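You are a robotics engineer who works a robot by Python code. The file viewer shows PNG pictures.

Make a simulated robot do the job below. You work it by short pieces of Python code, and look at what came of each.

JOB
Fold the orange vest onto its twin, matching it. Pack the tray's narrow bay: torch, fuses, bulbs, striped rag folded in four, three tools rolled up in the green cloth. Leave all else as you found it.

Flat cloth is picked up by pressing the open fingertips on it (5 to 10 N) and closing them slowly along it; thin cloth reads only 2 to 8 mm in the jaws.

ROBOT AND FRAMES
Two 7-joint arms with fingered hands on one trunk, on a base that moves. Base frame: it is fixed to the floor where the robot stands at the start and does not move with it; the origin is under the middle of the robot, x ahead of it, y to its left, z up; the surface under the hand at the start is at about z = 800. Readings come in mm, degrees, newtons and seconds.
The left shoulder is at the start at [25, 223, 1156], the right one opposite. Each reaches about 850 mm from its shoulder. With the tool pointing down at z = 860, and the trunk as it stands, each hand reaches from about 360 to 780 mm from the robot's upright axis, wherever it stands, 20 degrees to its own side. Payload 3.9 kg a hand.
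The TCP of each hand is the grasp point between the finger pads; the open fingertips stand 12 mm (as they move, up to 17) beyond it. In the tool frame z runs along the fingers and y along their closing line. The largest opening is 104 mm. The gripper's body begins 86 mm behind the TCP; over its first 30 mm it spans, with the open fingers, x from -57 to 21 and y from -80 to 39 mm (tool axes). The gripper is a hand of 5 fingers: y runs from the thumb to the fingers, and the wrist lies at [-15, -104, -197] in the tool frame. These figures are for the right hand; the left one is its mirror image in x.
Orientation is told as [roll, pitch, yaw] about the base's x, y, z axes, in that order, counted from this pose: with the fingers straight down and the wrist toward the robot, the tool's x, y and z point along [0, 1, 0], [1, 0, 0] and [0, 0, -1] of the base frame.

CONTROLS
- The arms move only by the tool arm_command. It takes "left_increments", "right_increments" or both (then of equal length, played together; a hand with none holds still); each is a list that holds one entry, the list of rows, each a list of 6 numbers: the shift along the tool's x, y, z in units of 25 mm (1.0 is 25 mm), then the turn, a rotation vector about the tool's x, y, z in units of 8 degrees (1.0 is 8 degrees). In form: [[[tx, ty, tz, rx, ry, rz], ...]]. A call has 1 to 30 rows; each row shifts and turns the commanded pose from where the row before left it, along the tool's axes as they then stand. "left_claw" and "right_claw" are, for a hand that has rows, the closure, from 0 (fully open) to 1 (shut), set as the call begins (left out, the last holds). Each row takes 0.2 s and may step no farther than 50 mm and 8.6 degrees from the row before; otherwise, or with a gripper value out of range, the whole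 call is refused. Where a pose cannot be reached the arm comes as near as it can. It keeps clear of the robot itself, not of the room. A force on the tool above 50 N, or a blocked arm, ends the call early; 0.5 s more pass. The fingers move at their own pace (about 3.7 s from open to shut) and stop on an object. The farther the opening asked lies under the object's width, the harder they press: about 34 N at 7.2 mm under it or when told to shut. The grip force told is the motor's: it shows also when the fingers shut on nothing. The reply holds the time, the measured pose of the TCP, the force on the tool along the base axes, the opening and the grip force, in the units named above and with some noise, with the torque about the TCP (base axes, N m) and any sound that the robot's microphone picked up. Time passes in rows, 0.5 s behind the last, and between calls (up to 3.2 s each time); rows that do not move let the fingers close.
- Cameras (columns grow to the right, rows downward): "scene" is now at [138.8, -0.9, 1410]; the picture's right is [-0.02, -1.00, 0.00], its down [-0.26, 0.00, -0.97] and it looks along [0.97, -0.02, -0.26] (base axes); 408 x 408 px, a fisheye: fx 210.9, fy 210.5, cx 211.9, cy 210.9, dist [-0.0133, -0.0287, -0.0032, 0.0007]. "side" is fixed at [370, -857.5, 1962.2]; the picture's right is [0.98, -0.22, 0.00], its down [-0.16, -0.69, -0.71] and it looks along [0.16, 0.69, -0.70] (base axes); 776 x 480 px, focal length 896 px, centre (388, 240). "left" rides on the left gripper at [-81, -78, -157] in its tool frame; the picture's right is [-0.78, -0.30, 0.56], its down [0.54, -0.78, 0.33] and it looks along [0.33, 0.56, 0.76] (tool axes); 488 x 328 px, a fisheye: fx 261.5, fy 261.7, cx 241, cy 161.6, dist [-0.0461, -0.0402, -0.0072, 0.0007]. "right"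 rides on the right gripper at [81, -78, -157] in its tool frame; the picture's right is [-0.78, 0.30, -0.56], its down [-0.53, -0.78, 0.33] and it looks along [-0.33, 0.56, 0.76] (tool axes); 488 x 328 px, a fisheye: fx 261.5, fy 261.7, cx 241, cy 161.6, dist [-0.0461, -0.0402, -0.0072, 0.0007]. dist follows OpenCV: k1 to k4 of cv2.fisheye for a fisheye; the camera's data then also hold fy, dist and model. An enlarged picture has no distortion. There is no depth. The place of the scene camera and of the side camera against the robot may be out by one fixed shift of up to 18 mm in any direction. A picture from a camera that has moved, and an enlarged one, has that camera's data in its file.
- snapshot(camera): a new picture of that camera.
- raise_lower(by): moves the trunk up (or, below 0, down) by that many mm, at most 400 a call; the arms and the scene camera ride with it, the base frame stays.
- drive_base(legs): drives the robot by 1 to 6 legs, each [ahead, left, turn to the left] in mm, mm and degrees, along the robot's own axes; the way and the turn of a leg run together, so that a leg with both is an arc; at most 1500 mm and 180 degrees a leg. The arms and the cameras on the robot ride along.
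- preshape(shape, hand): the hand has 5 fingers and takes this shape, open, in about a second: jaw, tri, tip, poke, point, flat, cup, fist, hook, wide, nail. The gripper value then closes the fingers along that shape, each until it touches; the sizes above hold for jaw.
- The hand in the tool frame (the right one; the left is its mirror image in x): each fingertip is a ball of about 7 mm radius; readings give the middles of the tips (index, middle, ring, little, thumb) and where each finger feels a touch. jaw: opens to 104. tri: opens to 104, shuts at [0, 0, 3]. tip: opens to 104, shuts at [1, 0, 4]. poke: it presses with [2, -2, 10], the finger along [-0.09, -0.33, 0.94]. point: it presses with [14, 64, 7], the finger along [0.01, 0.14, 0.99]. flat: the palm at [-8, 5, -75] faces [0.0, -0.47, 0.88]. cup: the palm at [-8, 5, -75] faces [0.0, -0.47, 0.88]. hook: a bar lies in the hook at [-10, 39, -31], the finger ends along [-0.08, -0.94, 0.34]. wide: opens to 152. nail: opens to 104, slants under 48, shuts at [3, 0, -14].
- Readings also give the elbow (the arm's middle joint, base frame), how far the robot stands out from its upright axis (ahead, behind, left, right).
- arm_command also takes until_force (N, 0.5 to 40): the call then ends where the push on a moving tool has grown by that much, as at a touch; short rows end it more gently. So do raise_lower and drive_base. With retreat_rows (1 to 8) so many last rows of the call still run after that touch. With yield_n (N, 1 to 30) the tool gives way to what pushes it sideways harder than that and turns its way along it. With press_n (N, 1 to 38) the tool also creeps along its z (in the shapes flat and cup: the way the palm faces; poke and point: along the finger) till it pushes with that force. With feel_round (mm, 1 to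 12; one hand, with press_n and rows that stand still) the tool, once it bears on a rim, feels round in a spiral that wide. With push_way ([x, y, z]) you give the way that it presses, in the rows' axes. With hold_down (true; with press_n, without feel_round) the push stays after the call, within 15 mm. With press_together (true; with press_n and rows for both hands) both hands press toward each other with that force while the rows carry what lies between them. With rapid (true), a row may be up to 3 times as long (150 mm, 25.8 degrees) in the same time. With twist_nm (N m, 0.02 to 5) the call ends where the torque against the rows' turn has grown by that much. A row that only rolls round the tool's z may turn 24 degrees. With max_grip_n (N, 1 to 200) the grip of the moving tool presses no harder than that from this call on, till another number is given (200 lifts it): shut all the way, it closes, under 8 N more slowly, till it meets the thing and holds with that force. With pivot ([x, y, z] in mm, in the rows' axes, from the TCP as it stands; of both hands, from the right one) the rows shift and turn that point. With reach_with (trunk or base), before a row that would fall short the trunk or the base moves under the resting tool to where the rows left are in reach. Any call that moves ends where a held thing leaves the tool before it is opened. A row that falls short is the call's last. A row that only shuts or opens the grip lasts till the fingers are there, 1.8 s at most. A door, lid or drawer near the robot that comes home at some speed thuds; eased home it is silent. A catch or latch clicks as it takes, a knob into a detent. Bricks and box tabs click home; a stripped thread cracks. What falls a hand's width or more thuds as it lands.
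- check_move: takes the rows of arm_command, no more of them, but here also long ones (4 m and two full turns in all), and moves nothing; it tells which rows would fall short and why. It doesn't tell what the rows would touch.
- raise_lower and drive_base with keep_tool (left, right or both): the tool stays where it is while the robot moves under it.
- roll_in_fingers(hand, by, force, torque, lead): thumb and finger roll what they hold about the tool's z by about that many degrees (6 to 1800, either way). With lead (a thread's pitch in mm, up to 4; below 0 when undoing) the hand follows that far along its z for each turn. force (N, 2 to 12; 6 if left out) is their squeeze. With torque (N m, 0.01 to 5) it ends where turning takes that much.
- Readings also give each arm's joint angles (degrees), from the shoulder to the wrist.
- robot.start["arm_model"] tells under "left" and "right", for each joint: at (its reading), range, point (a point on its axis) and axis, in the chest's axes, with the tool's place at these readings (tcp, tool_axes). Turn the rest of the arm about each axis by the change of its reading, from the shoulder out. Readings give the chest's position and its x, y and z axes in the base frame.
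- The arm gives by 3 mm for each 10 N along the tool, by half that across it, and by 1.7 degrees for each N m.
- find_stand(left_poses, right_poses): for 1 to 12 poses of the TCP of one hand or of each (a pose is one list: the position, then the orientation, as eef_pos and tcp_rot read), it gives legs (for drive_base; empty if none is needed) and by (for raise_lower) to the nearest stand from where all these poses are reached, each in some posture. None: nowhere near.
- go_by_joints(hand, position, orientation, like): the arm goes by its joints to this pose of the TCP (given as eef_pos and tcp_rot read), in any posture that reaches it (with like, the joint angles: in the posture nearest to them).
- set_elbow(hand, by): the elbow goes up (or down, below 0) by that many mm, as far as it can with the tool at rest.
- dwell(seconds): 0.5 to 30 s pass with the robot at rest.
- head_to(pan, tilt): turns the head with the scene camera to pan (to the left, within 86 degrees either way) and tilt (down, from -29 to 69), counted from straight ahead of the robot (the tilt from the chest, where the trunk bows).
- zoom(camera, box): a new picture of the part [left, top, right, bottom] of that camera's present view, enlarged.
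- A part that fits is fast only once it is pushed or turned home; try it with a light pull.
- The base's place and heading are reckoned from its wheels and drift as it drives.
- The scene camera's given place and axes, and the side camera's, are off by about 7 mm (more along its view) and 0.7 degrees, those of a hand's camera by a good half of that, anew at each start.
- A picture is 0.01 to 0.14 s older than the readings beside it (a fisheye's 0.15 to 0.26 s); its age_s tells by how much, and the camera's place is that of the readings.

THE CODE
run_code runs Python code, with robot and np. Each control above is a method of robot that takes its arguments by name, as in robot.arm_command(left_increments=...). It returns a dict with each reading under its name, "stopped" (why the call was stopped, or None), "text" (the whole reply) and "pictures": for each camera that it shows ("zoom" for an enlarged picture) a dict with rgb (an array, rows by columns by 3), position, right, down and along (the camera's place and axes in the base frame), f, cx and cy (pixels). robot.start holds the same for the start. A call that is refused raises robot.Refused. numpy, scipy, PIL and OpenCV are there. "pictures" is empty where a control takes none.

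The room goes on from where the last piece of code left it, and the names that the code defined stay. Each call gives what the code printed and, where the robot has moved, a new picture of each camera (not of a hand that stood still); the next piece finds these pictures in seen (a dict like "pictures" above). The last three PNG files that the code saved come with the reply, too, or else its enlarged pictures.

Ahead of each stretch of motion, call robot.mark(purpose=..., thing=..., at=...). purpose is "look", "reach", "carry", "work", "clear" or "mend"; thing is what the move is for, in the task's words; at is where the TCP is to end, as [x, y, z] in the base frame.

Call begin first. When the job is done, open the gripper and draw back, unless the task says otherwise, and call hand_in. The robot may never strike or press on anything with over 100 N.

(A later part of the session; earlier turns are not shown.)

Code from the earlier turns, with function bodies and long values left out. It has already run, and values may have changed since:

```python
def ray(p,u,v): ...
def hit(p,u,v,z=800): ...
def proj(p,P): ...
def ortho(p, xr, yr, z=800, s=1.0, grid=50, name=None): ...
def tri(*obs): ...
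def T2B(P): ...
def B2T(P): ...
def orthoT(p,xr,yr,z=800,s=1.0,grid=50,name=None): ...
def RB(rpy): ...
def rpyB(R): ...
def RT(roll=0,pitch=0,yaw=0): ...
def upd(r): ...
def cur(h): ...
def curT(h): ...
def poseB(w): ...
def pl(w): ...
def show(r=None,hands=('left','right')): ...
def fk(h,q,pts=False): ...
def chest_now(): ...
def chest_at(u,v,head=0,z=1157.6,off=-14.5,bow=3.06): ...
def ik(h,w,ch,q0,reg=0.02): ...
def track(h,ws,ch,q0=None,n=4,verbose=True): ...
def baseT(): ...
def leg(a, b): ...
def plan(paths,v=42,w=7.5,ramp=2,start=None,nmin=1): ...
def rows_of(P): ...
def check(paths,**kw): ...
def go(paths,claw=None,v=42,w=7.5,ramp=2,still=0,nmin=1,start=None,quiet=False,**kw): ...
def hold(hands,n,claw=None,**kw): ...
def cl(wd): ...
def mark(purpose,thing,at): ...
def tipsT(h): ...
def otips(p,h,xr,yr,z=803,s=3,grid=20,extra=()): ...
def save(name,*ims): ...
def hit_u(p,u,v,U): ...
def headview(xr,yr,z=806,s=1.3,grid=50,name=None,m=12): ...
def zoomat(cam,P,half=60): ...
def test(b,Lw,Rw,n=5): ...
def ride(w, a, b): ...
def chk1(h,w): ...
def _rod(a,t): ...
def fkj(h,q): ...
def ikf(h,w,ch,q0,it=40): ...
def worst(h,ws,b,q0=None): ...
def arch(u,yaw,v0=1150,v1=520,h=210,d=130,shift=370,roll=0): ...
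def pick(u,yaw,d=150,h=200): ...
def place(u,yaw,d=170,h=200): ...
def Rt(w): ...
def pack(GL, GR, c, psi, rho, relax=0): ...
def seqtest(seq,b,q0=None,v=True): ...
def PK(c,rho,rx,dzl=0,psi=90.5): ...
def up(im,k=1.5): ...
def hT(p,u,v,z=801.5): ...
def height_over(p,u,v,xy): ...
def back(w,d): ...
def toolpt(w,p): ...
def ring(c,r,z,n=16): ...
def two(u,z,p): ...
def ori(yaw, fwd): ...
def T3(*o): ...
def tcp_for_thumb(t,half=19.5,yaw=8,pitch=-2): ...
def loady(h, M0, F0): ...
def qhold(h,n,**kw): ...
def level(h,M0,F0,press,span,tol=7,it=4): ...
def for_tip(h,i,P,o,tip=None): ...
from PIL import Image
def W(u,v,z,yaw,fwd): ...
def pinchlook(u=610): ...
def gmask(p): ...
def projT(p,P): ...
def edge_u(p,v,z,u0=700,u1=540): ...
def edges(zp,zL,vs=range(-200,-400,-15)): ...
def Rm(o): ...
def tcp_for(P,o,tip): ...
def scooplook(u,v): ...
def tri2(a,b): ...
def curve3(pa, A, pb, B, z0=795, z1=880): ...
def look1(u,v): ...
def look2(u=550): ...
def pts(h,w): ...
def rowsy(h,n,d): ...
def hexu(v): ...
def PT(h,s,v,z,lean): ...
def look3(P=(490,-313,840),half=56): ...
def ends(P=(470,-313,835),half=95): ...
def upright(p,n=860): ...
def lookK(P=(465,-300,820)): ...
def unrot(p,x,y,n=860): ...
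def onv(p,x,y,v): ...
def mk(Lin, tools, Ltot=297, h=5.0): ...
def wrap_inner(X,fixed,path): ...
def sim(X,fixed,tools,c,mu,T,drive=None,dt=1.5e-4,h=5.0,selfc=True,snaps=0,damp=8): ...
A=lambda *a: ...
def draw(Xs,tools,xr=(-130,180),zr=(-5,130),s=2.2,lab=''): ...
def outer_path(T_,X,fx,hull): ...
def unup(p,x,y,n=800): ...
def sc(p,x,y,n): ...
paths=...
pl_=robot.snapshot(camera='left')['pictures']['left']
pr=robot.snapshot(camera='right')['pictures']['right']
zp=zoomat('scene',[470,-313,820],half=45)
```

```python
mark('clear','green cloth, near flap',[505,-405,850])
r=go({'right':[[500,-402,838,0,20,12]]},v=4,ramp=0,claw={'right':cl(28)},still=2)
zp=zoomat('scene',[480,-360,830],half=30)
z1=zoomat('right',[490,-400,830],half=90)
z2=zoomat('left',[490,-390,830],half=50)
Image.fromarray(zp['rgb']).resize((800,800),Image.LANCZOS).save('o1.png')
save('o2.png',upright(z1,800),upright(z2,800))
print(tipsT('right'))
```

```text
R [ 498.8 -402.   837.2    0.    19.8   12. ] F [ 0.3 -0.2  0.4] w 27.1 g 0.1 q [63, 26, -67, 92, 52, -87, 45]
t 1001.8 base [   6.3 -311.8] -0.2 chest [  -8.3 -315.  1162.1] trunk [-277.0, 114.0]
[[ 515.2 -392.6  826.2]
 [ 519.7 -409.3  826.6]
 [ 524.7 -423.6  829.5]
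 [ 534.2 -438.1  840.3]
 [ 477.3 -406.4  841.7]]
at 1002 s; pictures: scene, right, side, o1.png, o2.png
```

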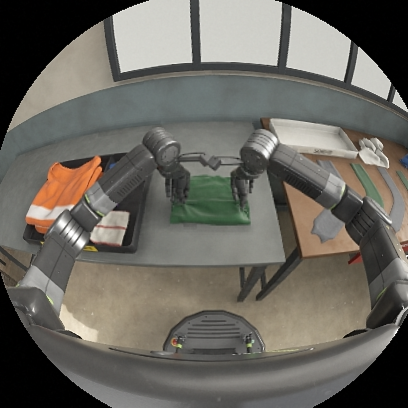

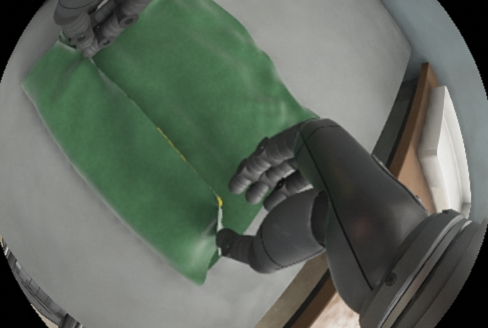

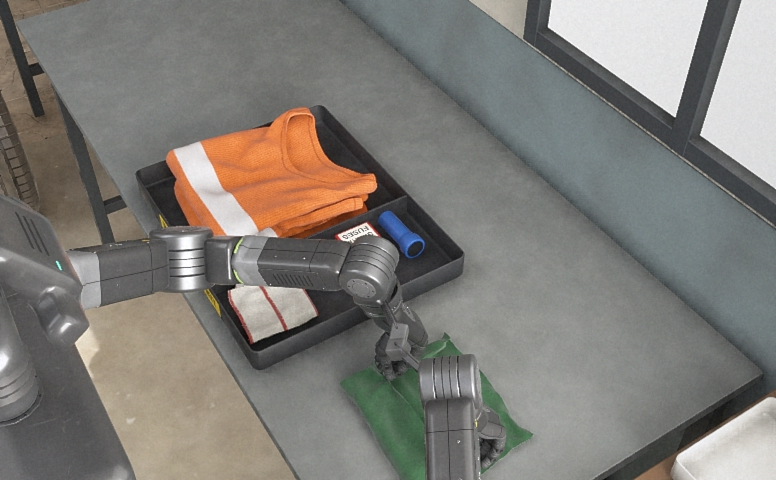

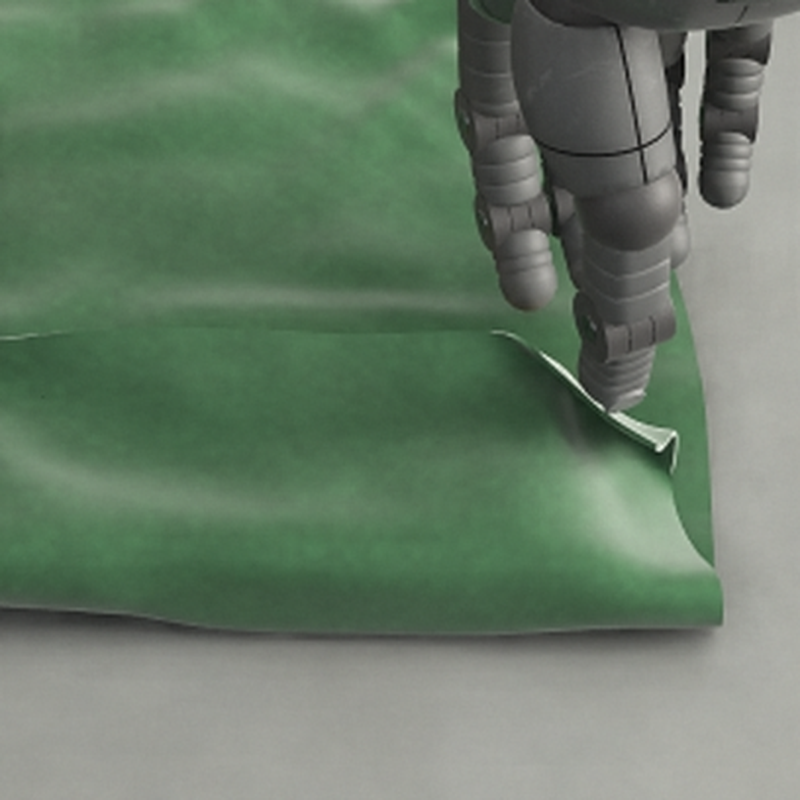

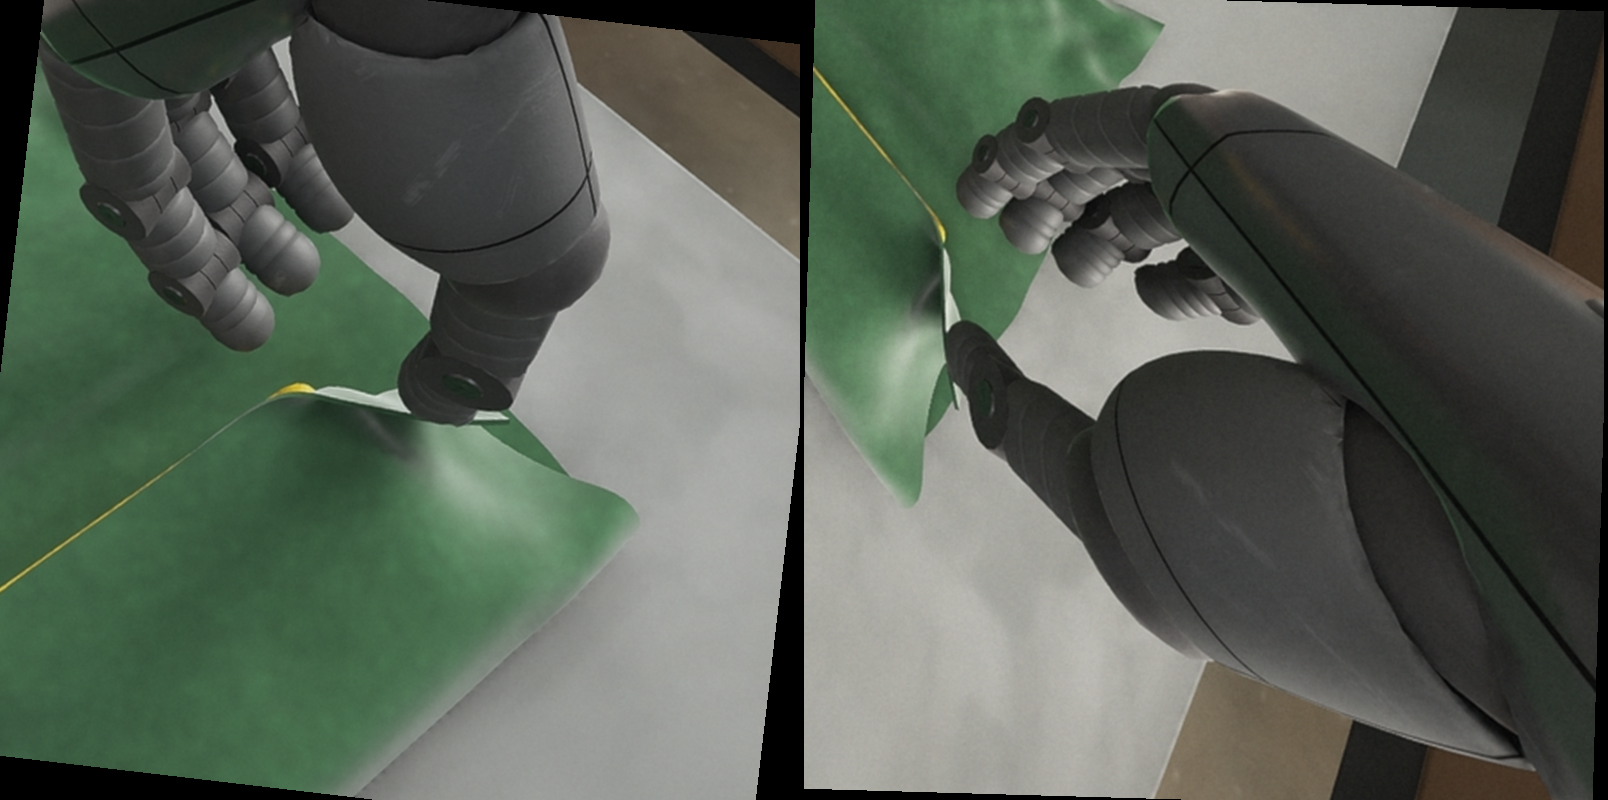

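```python
r=go({'left':[[492,-222,832,0,22,-12]],'right':[[508,-404,856,0,16,12]]},v=6,ramp=1)
r=go({'left':[[500,-223,834,0,20,-12]]},v=3,ramp=0,claw={'left':cl(24)},still=2)
r=go({'left':[[508,-218,862,0,14,-14]],'right':[[514,-410,872,0,12,15]]},v=10,ramp=1,still=2)
look3((475,-313,830),half=45)
```

```text
L [ 491.6 -222.3  832.3   -0.1   22.3  -11.9] F [0.6 0.1 0.4] w 0.0 g 34.2 q [56, 24, -56, 92, 46, -94, 40]
R [ 508.4 -404.4  856.5    0.1   16.2   12. ] F [ 0.4 -0.1  0.3] w 27.1 g 0.0 q [64, 27, -66, 94, 50, -87, 46]
t 1003.2 base [   6.3 -311.8] -0.2 chest [  -8.5 -315.  1162.1] trunk [-277.0, 114.0]
L [ 500.4 -222.8  833.7    0.    19.8  -12.2] F [ 0.3 -0.1 -0.1] w 23.7 g 0.0 q [56, 24, -56, 92, 45, -92, 40]
t 1004.5 base [   6.3 -311.8] -0.2 chest [  -8.4 -315.  1162.1] trunk [-277.0, 114.0]
L [ 508.2 -218.   862.1    0.    14.   -14. ] F [ 0.4 -0.3  0.2] w 23.5 g 0.1 q [57, 27, -54, 98, 44, -91, 39]
R [ 513.7 -409.2  872.2    0.3   12.1   15.2] F [-0.1 -0.2  0.3] w 27.1 g 0.0 q [65, 30, -65, 98, 50, -84, 43]
t 1005.9 base [   6.3 -311.8] -0.2 chest [  -8.4 -315.  1162.1] trunk [-277.0, 114.0]
at 1006 s; pictures: scene, right, left, side, o1.png, o2.png, o3.png
```

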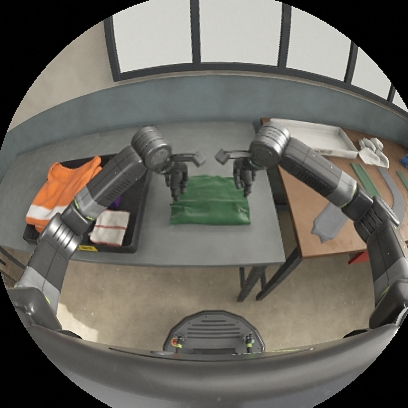

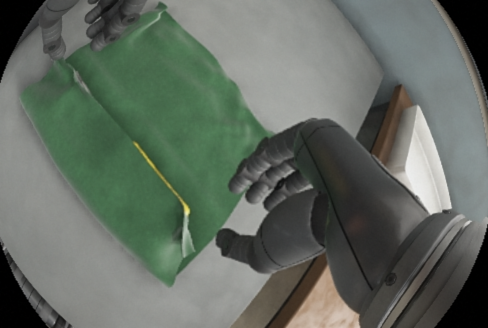

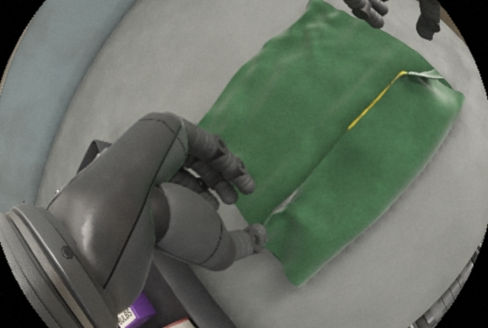

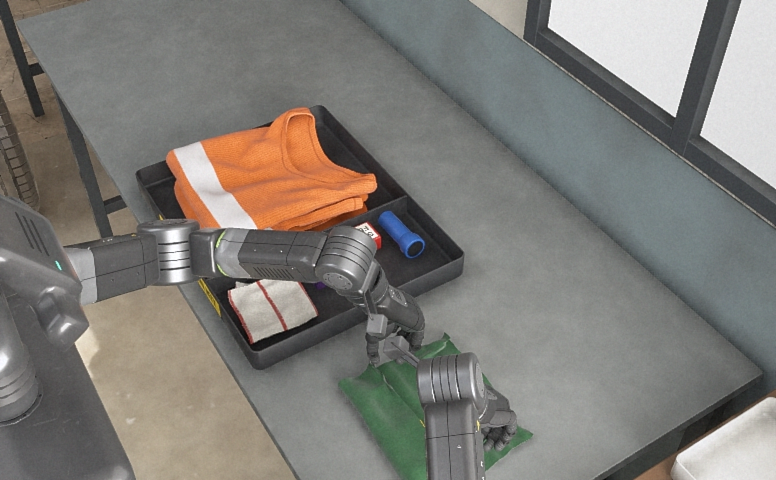

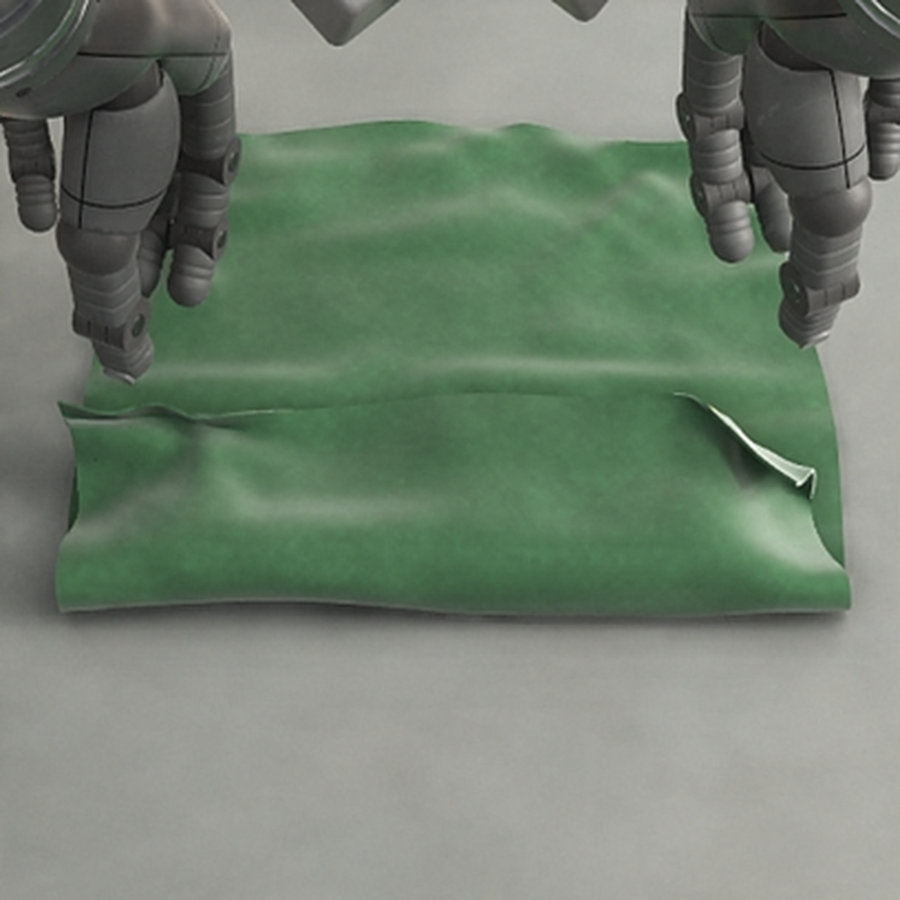

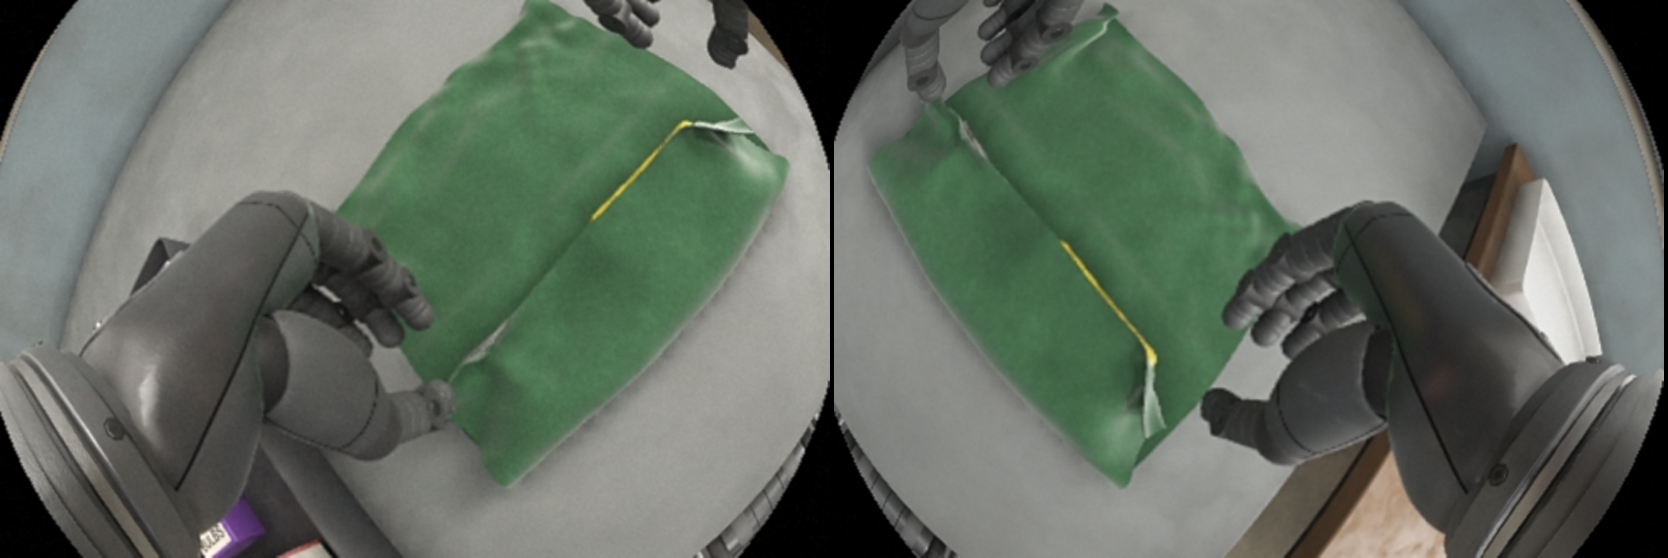

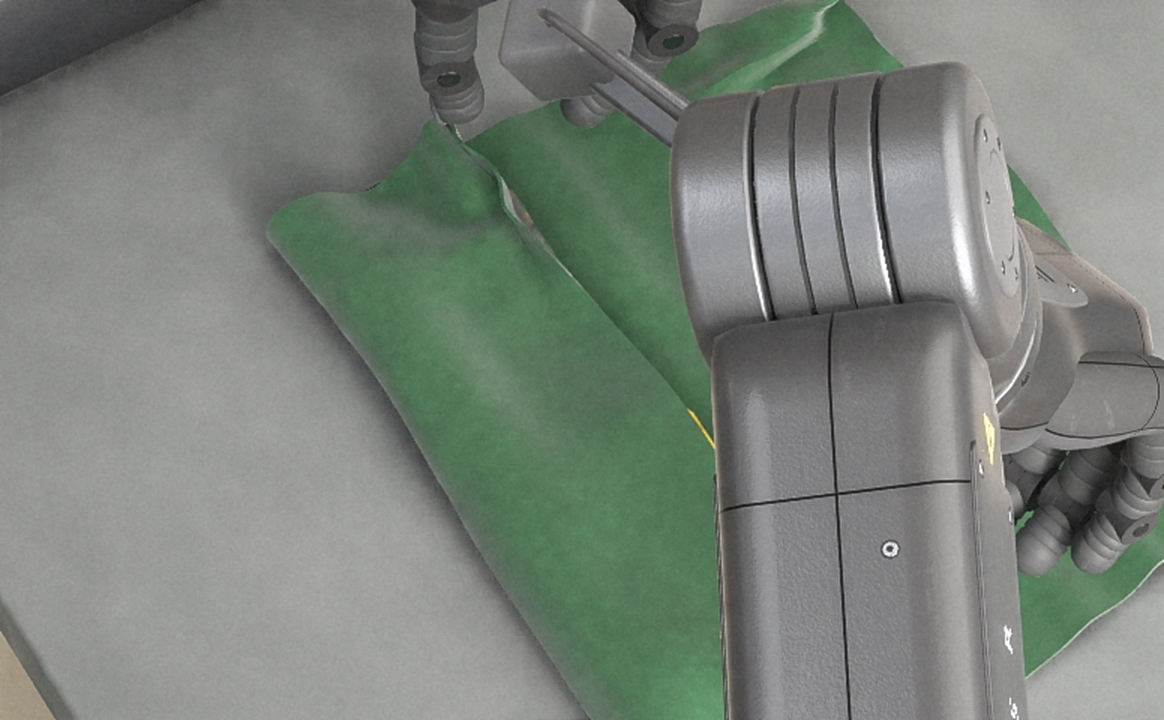

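```python
pl_=robot.snapshot(camera='left')['pictures']['left'];pr=robot.snapshot(camera='right')['pictures']['right']
zr=zoomat('right',[620,-210,805],half=50); zl=zoomat('left',[620,-400,805],half=50)
zs=zoomat('side',[620,-300,805],half=80)
save('o1.png',orthoT(pl_,(410,690),(-460,-160),z=803,s=2.6,grid=20),orthoT(pr,(410,690),(-460,-160),z=803,s=2.6,grid=20))
save('o2.png',upright(zr,800),upright(zl,800))
```

```text
at 1006 s; pictures: o1.png, o2.png
```

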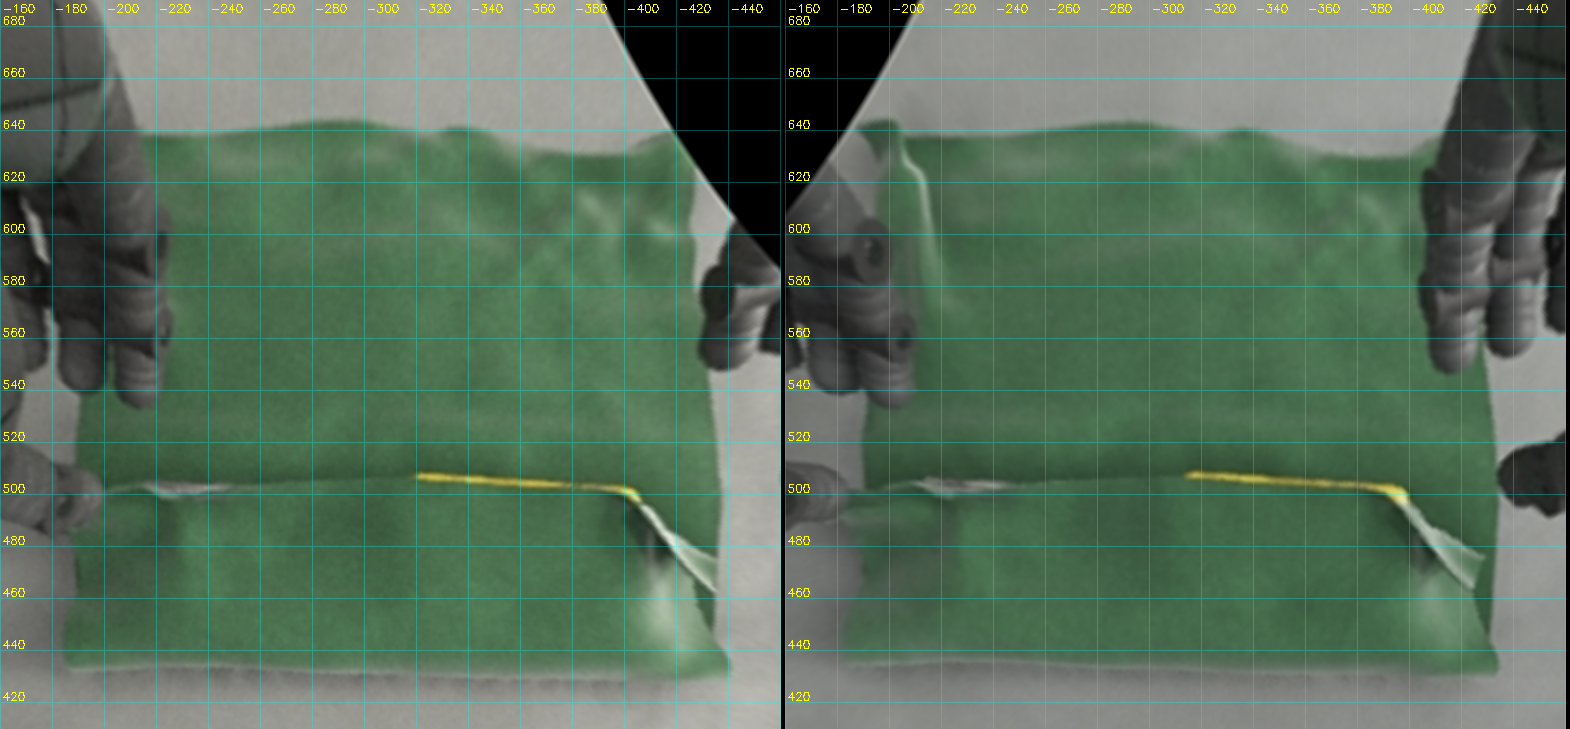

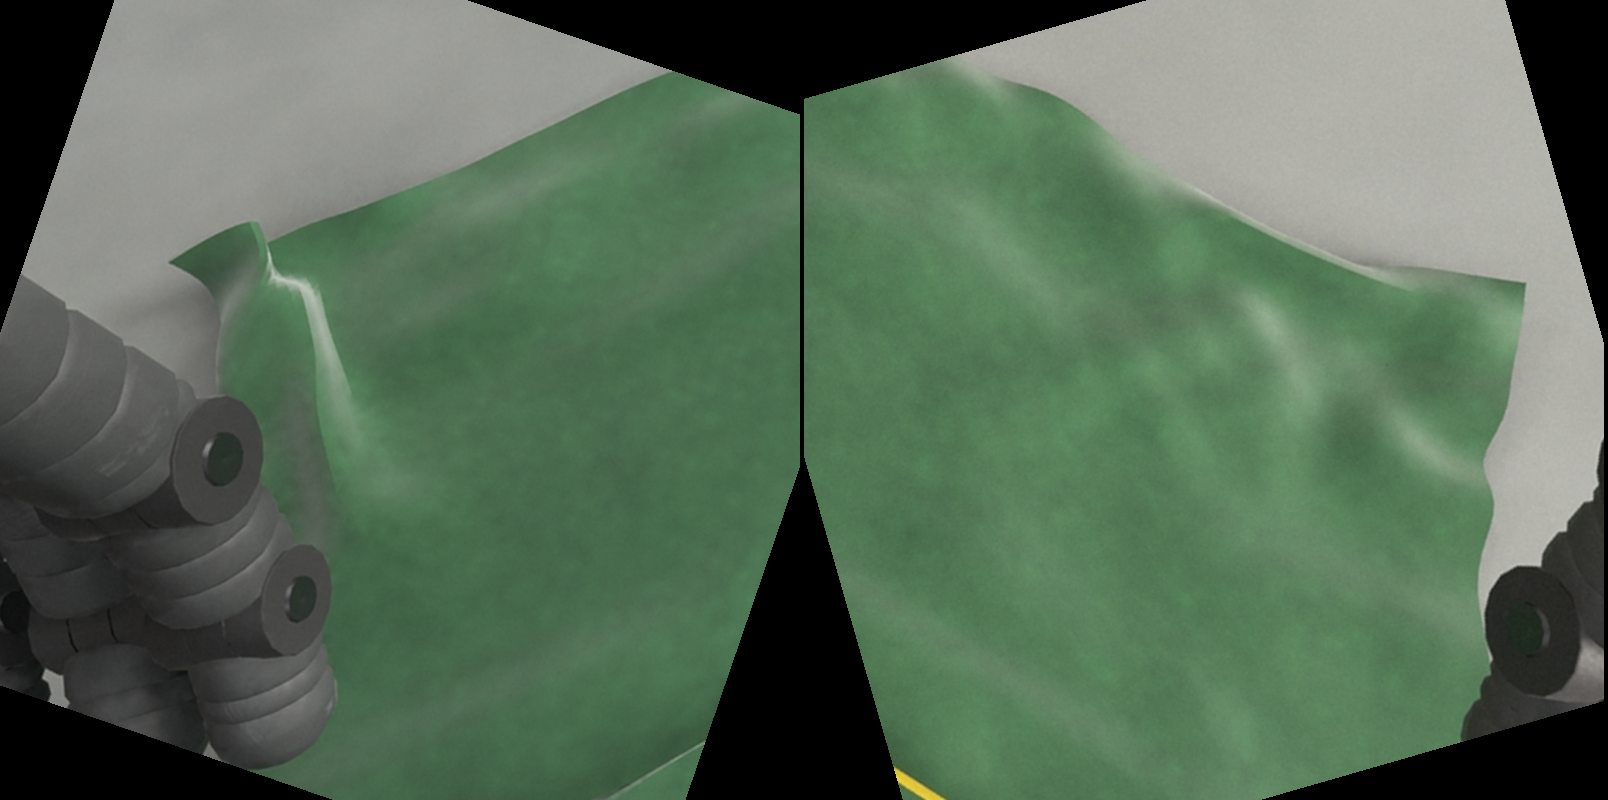

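```python
mark('reach','green cloth, far corners',[614,-207,813])
r=upd(robot.drive_base(legs=[leg(baseT(),(50,-312,0))])); print(baseT(),curT('left'),curT('right'))
paths={'left':[[585,-208,872,0,6,-45],[610,-206,856,0,-2,-78],[614,-206,838,0,-3,-85]],
       'right':[[588,-409,878,0,5,48],[610,-408,858,0,-2,82],[613,-408,838,0,-3,90]]}
check(paths,v=30)
print(pts('left',paths['left'][-1]),pts('right',paths['right'][-1]))
```

```text
[  48. -315.    0.] [ 550.9 -216.6  862.3   -0.    14.   -13.8] [ 557.3 -407.7  872.7    0.1   11.8   15.4]
13 rows; every row is in reach
left fingertips at the last pose, as now bent (base frame): [[650.0, -20.0, 835.0], [665.0, -13.0, 835.0], [681.0, -6.0, 839.0], [695.0, -1.0, 851.0], [640.0, 18.0, 834.0]]
right fingertips at the last pose, as now bent (base frame): [[699.0, -174.0, 835.0], [715.0, -169.0, 835.0], [730.0, -163.0, 839.0], [745.0, -156.0, 851.0], [718.0, -213.0, 834.0]]
{'cam': [526, -127, 991], 'wrist': [619, -91, 1029], 'thumb': [608, -143, 900], 'knuck': [607, -243, 910], 'little': [667, -233, 900]} {'cam': [532, -494, 991], 'wrist': [628, -522, 1029], 'thumb': [613, -471, 900], 'knuck': [603, -372, 910], 'little': [663, -376, 900]}
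at 1008 s; pictures: scene, right, left, side
```

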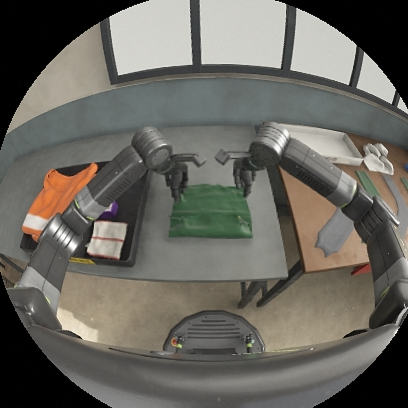

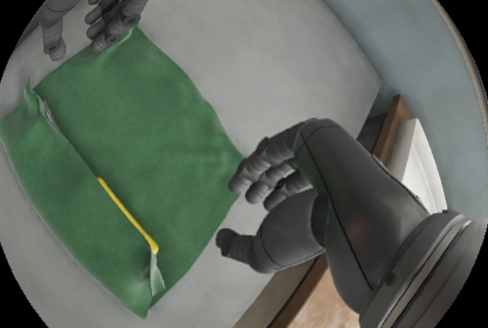

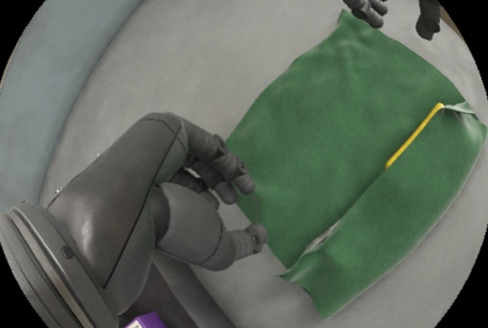

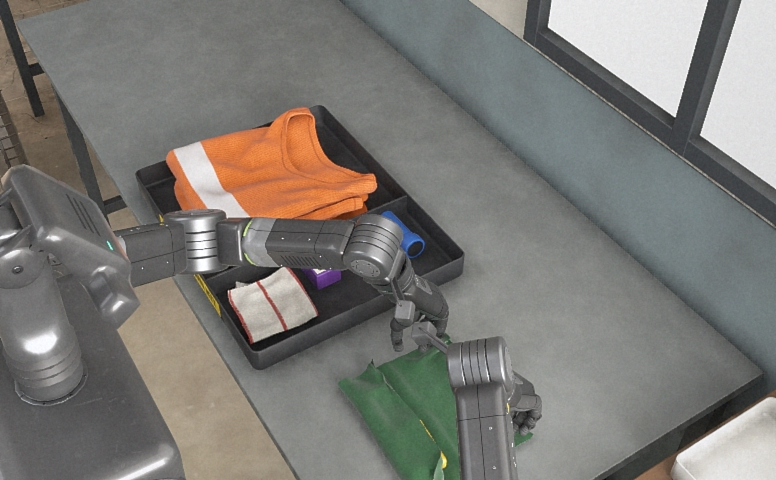

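```python
r=go(paths,v=30,claw={'left':cl(45),'right':cl(45)})
pl_=robot.snapshot(camera='left')['pictures']['left'];pr=robot.snapshot(camera='right')['pictures']['right']
save('o1.png',otips(pl_,'left',(540,680),(-290,-140),z=803,s=5,grid=10),otips(pr,'right',(540,680),(-470,-320),z=803,s=5,grid=10))
z1=zoomat('left',[615,-200,808],half=80); z2=zoomat('right',[615,-415,808],half=80)
save('o2.png',upright(z1,800),upright(z2,800))
```

```text
L [ 614.5 -205.9  837.8   -0.1   -3.2  -84.8] F [ 0.3 -0.5  0.2] w 44.2 g 0.1 q [60, 24, -48, 63, 86, -77, -62]
R [ 612.7 -407.6  837.9    0.    -3.3   89.8] F [0.  0.1 0.1] w 42.6 g 0.1 q [64, 23, -57, 59, 93, -75, -66]
t 1010.8 base [  47.9 -315.1] 0.0 chest [  35.8 -315.1 1162.1] trunk [-277.0, 114.0]
at 1011 s; pictures: scene, right, left, side, o1.png, o2.png
```

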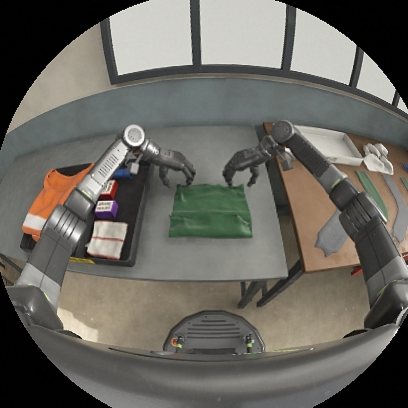

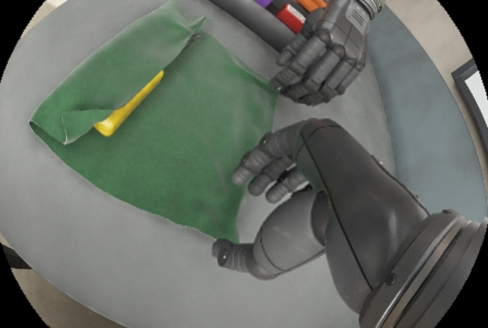

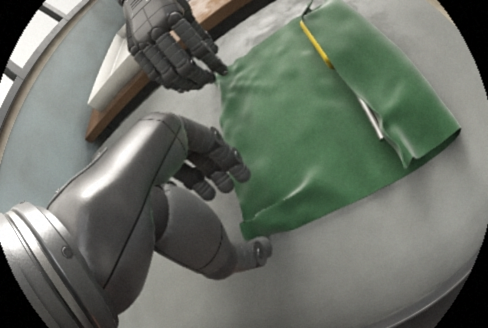

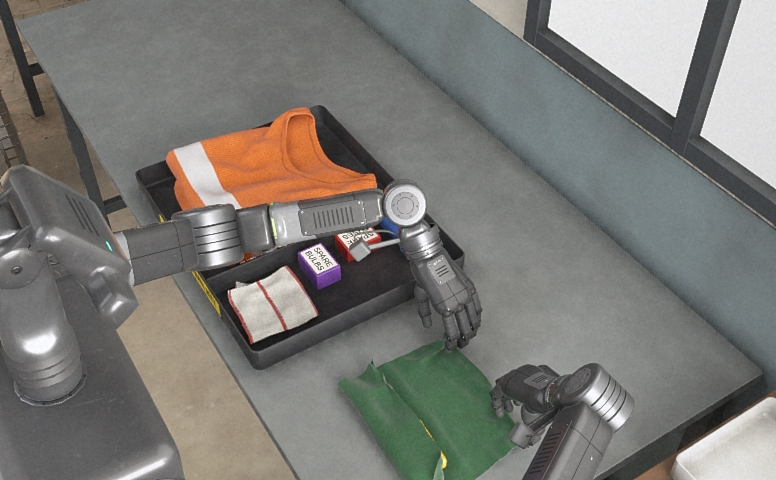

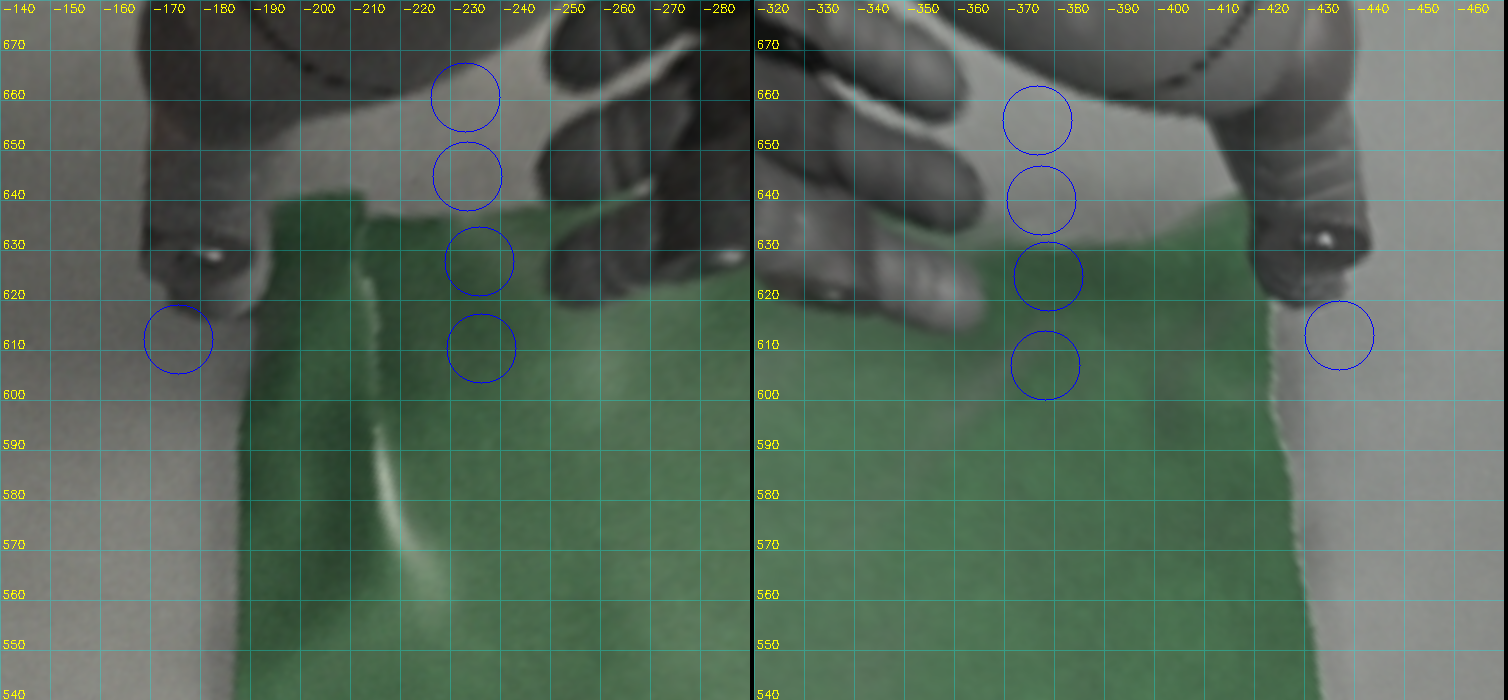

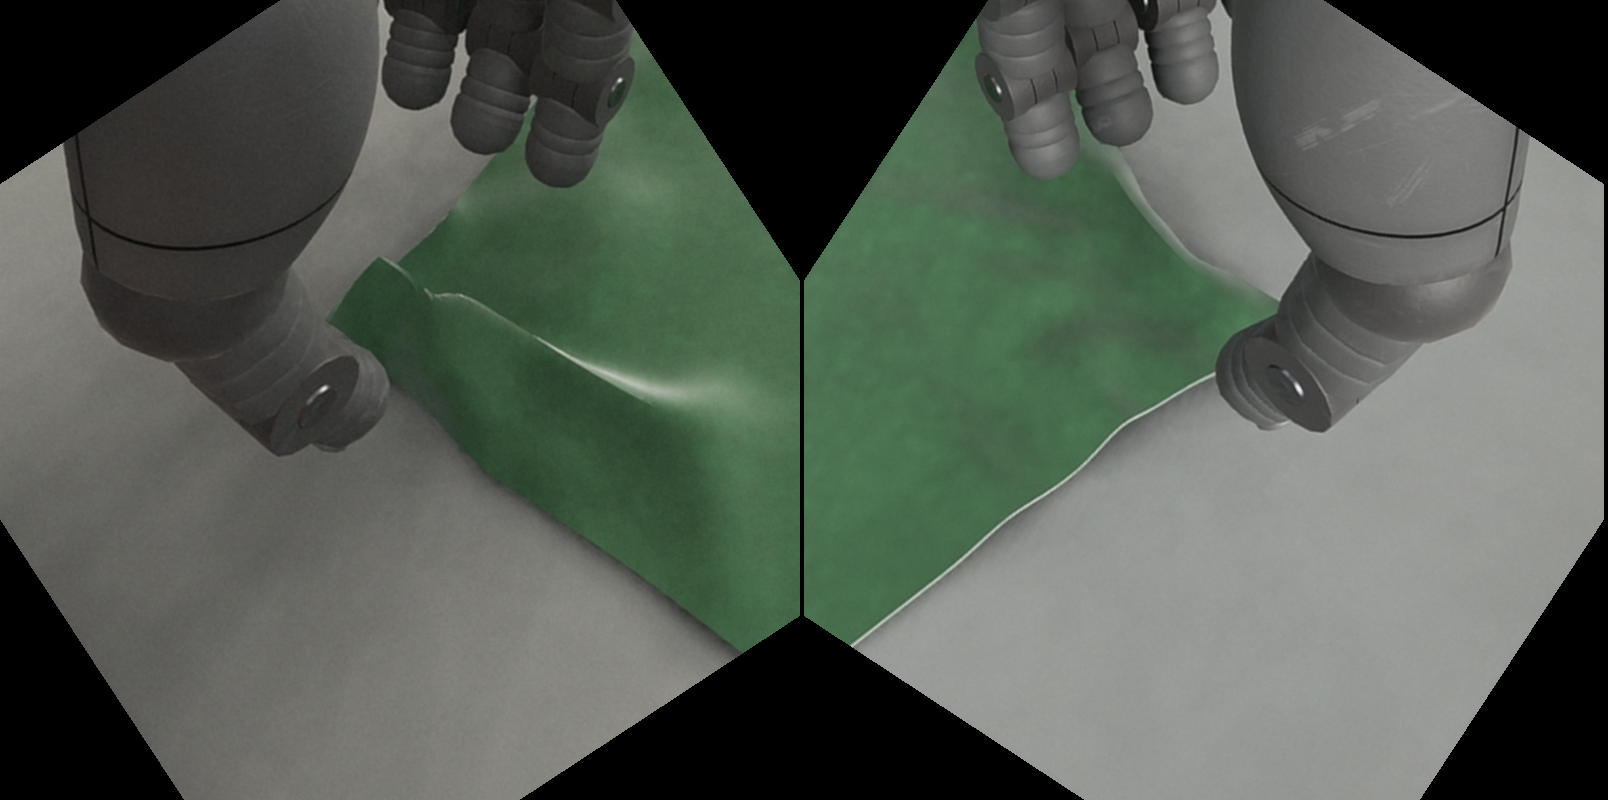

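```python
r=go({'left':[[614,-207,817,0,-3,-85]],'right':[[612,-405,817,0,-3,90]]},v=9,ramp=1)
r=hold(['left','right'],5,press_n=9)
mark('work','green cloth, pinch the far corners',[614,-210,812])
r=upd(robot.arm_command(left_increments=[rowsy('left',5,4)],right_increments=[rowsy('right',5,6)],left_claw=float(cl(24)),right_claw=float(cl(24)),press_n=8)); show(r)
z1=zoomat('left',[615,-208,810],half=70); z2=zoomat('right',[613,-402,810],half=70)
save('o2.png',upright(z1,800),upright(z2,800))
```

```text
L [ 613.8 -206.6  816.7   -0.1   -2.7  -85.3] F [ 0.4 -0.4  0.3] w 44.2 g 0.1 q [59, 23, -49, 61, 85, -76, -64]
R [ 612.4 -405.5  816.9    0.2   -2.8   90.3] F [ 0.3 -0.1  0.4] w 42.6 g 0.1 q [63, 21, -57, 57, 92, -74, -68]
t 1011.9 base [  47.9 -315.1] 0.0 chest [  36.  -315.1 1162.1] trunk [-277.0, 114.0]
L [ 614.4 -207.1  812.4    0.    -2.3  -85.2] F [-0.2  1.   9.4] w 45.8 g 0.0 q [59, 22, -49, 59, 85, -75, -64]
R [ 613.7 -405.   813.4    0.    -2.4   90.3] F [-0.1 -1.2  8.6] w 44.9 g 0.1 q [63, 20, -57, 55, 92, -74, -69]
t 1013.5 base [  47.9 -315.1] 0.0 chest [  33.6 -315.2 1162.2] trunk [-277.0, 114.0]
L [ 615.  -212.4  809.8    0.1   -3.1  -85.3] F [ 0.2 -1.3  7.1] w 13.3 g 3.1 q [58, 22, -48, 59, 85, -75, -65]
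R [ 612.7 -399.   810.6    0.1   -2.9   90.3] F [-0.1  0.1  2.4] w 14.5 g 5.5 q [63, 20, -57, 55, 92, -74, -69]
t 1015.0 base [  47.9 -315.1] 0.0 chest [  34.9 -315.6 1162.1] trunk [-277.0, 114.0]
at 1015 s; pictures: scene, right, left, side, o2.png
```

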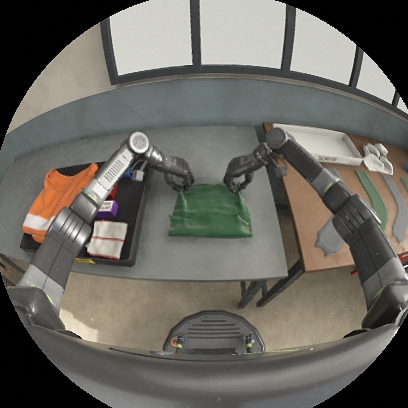

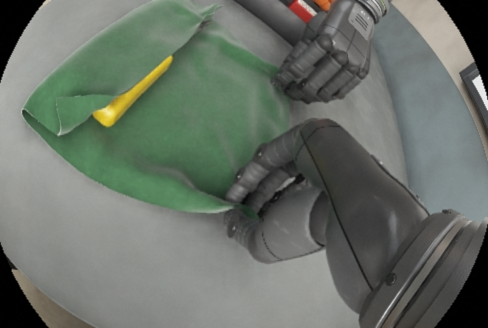

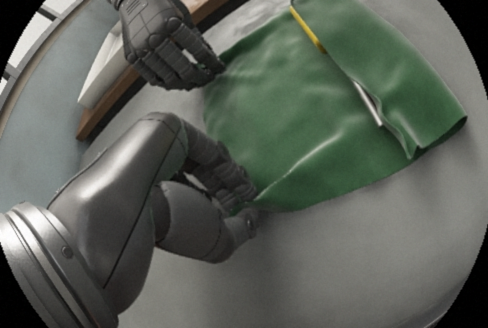

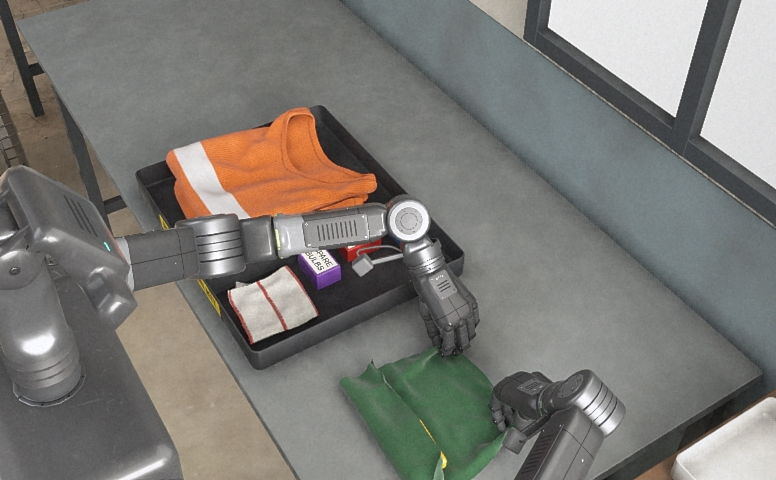

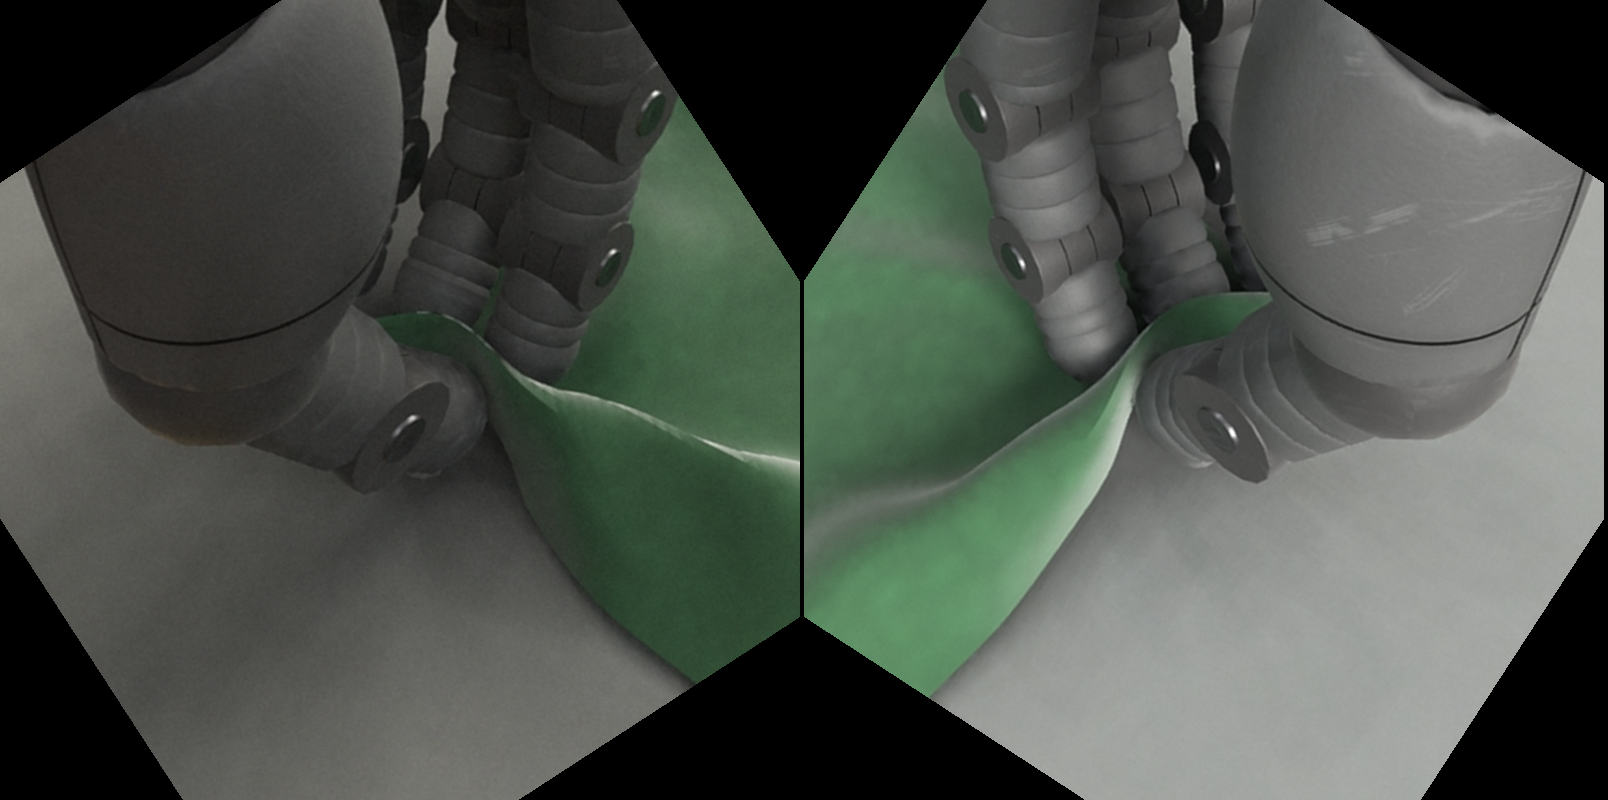

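```python
r=hold(['left','right'],4,claw={'left':1.0,'right':1.0},press_n=3)
def PT2(h,u,v,z,lean):
    yaw=-85 if h=='left' else 90; m=-1 if h=='left' else 1
    return [float(x) for x in tcp_for([u,v,z],ori(yaw,lean),[6*m,0,4])]
arc=[(602,836,4),(574,882,14),(530,914,26),(484,922,36),(440,910,46),(408,882,53),(394,850,55),(398,824,55)]
paths={'left':[PT2('left',u,-212,z,l) for u,z,l in arc],'right':[PT2('right',u-1,-400,z,l) for u,z,l in arc]}
check(paths,v=18)
for h in paths: track(h,paths[h],chest_at(48,-315,0,z=1162))
```

```text
L [ 614.9 -211.7  811.4   -0.1   -2.9  -85.2] F [ 0.3 -0.   5.3] w 1.6 g 33.8 q [58, 22, -48, 59, 85, -75, -64]
R [ 612.9 -398.5  811.8    0.1   -2.9   90.3] F [0.8 0.4 4.5] w 1.8 g 34.2 q [63, 20, -57, 55, 92, -74, -69]
t 1017.0 base [  47.9 -315.1] 0.0 chest [  34.9 -315.1 1162.1] trunk [-277.0, 114.0]
22 rows; every row is in reach
left fingertips at the last pose, as now bent (base frame): [[447.0, -84.0, 822.0], [453.0, -74.0, 838.0], [460.0, -69.0, 852.0], [458.0, -69.0, 871.0], [443.0, -71.0, 827.0]]
right fingertips at the last pose, as now bent (base frame): [[500.0, -245.0, 821.0], [509.0, -245.0, 835.0], [518.0, -245.0, 851.0], [516.0, -244.0, 871.0], [503.0, -254.0, 828.0]]
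l [ 607.7 -211.5  840.4    4.    -0.3  -85. ] err 0 0 [ 59  25 -49  69  81 -75 -58] elbow [ 331.   30. 1002.] wrist [ 600. -106. 1038.]
l [ 578.8 -211.5  887.3   13.9   -1.2  -85.1] err 0 0 [ 56  33 -48  91  76 -71 -49] elbow [ 305.   72. 1000.] wrist [ 537. -106. 1080.]
l [ 533.6 -211.5  920.2   25.9   -2.2  -85.5] err 0 0 [ 50  41 -45 112  66 -66 -40] elbow [269. 111. 996.] wrist [ 452. -106. 1100.]
l [ 486.5 -211.5  928.7   35.9   -2.9  -86. ] err 0 0 [ 41  47 -44 128  54 -61 -34] elbow [228. 138. 987.] wrist [ 375. -106. 1092.]
l [ 441.3 -211.5  917.1   45.9   -3.6  -86.5] err 0 0 [ 28  51 -43 140  34 -54 -30] elbow [175. 155. 972.] wrist [ 303. -106. 1058.]
l [ 408.4 -211.5  889.2   52.9   -4.   -87. ] err 13 1 [ -5  30 -19 141  32 -54 -65] elbow [ 49.  65. 874.] wrist [ 265. -104. 1004.]
l [ 394.2 -211.5  857.2   54.9   -4.1  -87.1] err 1 0 [-19  15 -10 141  34 -55 -87] elbow [-28. -14. 858.] wrist [ 237. -106.  974.]
l [ 398.2 -211.5  831.2   54.9   -4.1  -87.1] err 0 0 [-20  15 -11 137  36 -50 -90] elbow [-34. -11. 861.] wrist [ 240. -106.  949.]
r [ 606.7 -400.   840.4   -4.    -0.    90. ] err 0 0 [ 64  24 -58  66  88 -72 -61] elbow [ 346. -656. 1021.] wrist [ 608. -505. 1038.]
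r [ 577.9 -400.   887.3  -14.     0.    90. ] err 0 0 [ 62  33 -57  88  82 -68 -51] elbow [ 323. -702. 1024.] wrist [ 545. -505. 1082.]
r [ 532.6 -400.   920.2  -26.     0.    90. ] err 0 0 [ 58  41 -56 110  70 -63 -41] elbow [ 291. -743. 1023.] wrist [ 460. -505. 1104.]
r [ 485.5 -400.   928.8  -36.     0.    90. ] err 0 0 [ 52  47 -56 127  55 -59 -32] elbow [ 257. -768. 1015.] wrist [ 382. -505. 1097.]
r [ 440.3 -400.   917.1  -46.    -0.    90. ] err 0 0 [ 41  51 -56 139  33 -56 -26] elbow [ 215. -784.  993.] wrist [ 309. -505. 1065.]
r [ 407.4 -400.   889.2  -53.     0.    90. ] err 12 1 [ 32  54 -63 141  11 -48 -21] elbow [ 180. -793.  981.] wrist [ 270. -505. 1012.]
r [ 393.2 -400.   857.2  -55.     0.    90. ] err 2 0 [ 20  53 -61 141  -1 -45 -21] elbow [ 143. -791.  961.] wrist [ 242. -505.  981.]
r [ 397.2 -400.   831.2  -55.     0.    90. ] err 0 0 [ 18  52 -61 137  -4 -41 -21] elbow [ 135. -787.  955.] wrist [ 244. -505.  957.]
at 1017 s; pictures: scene, right, left, side
```

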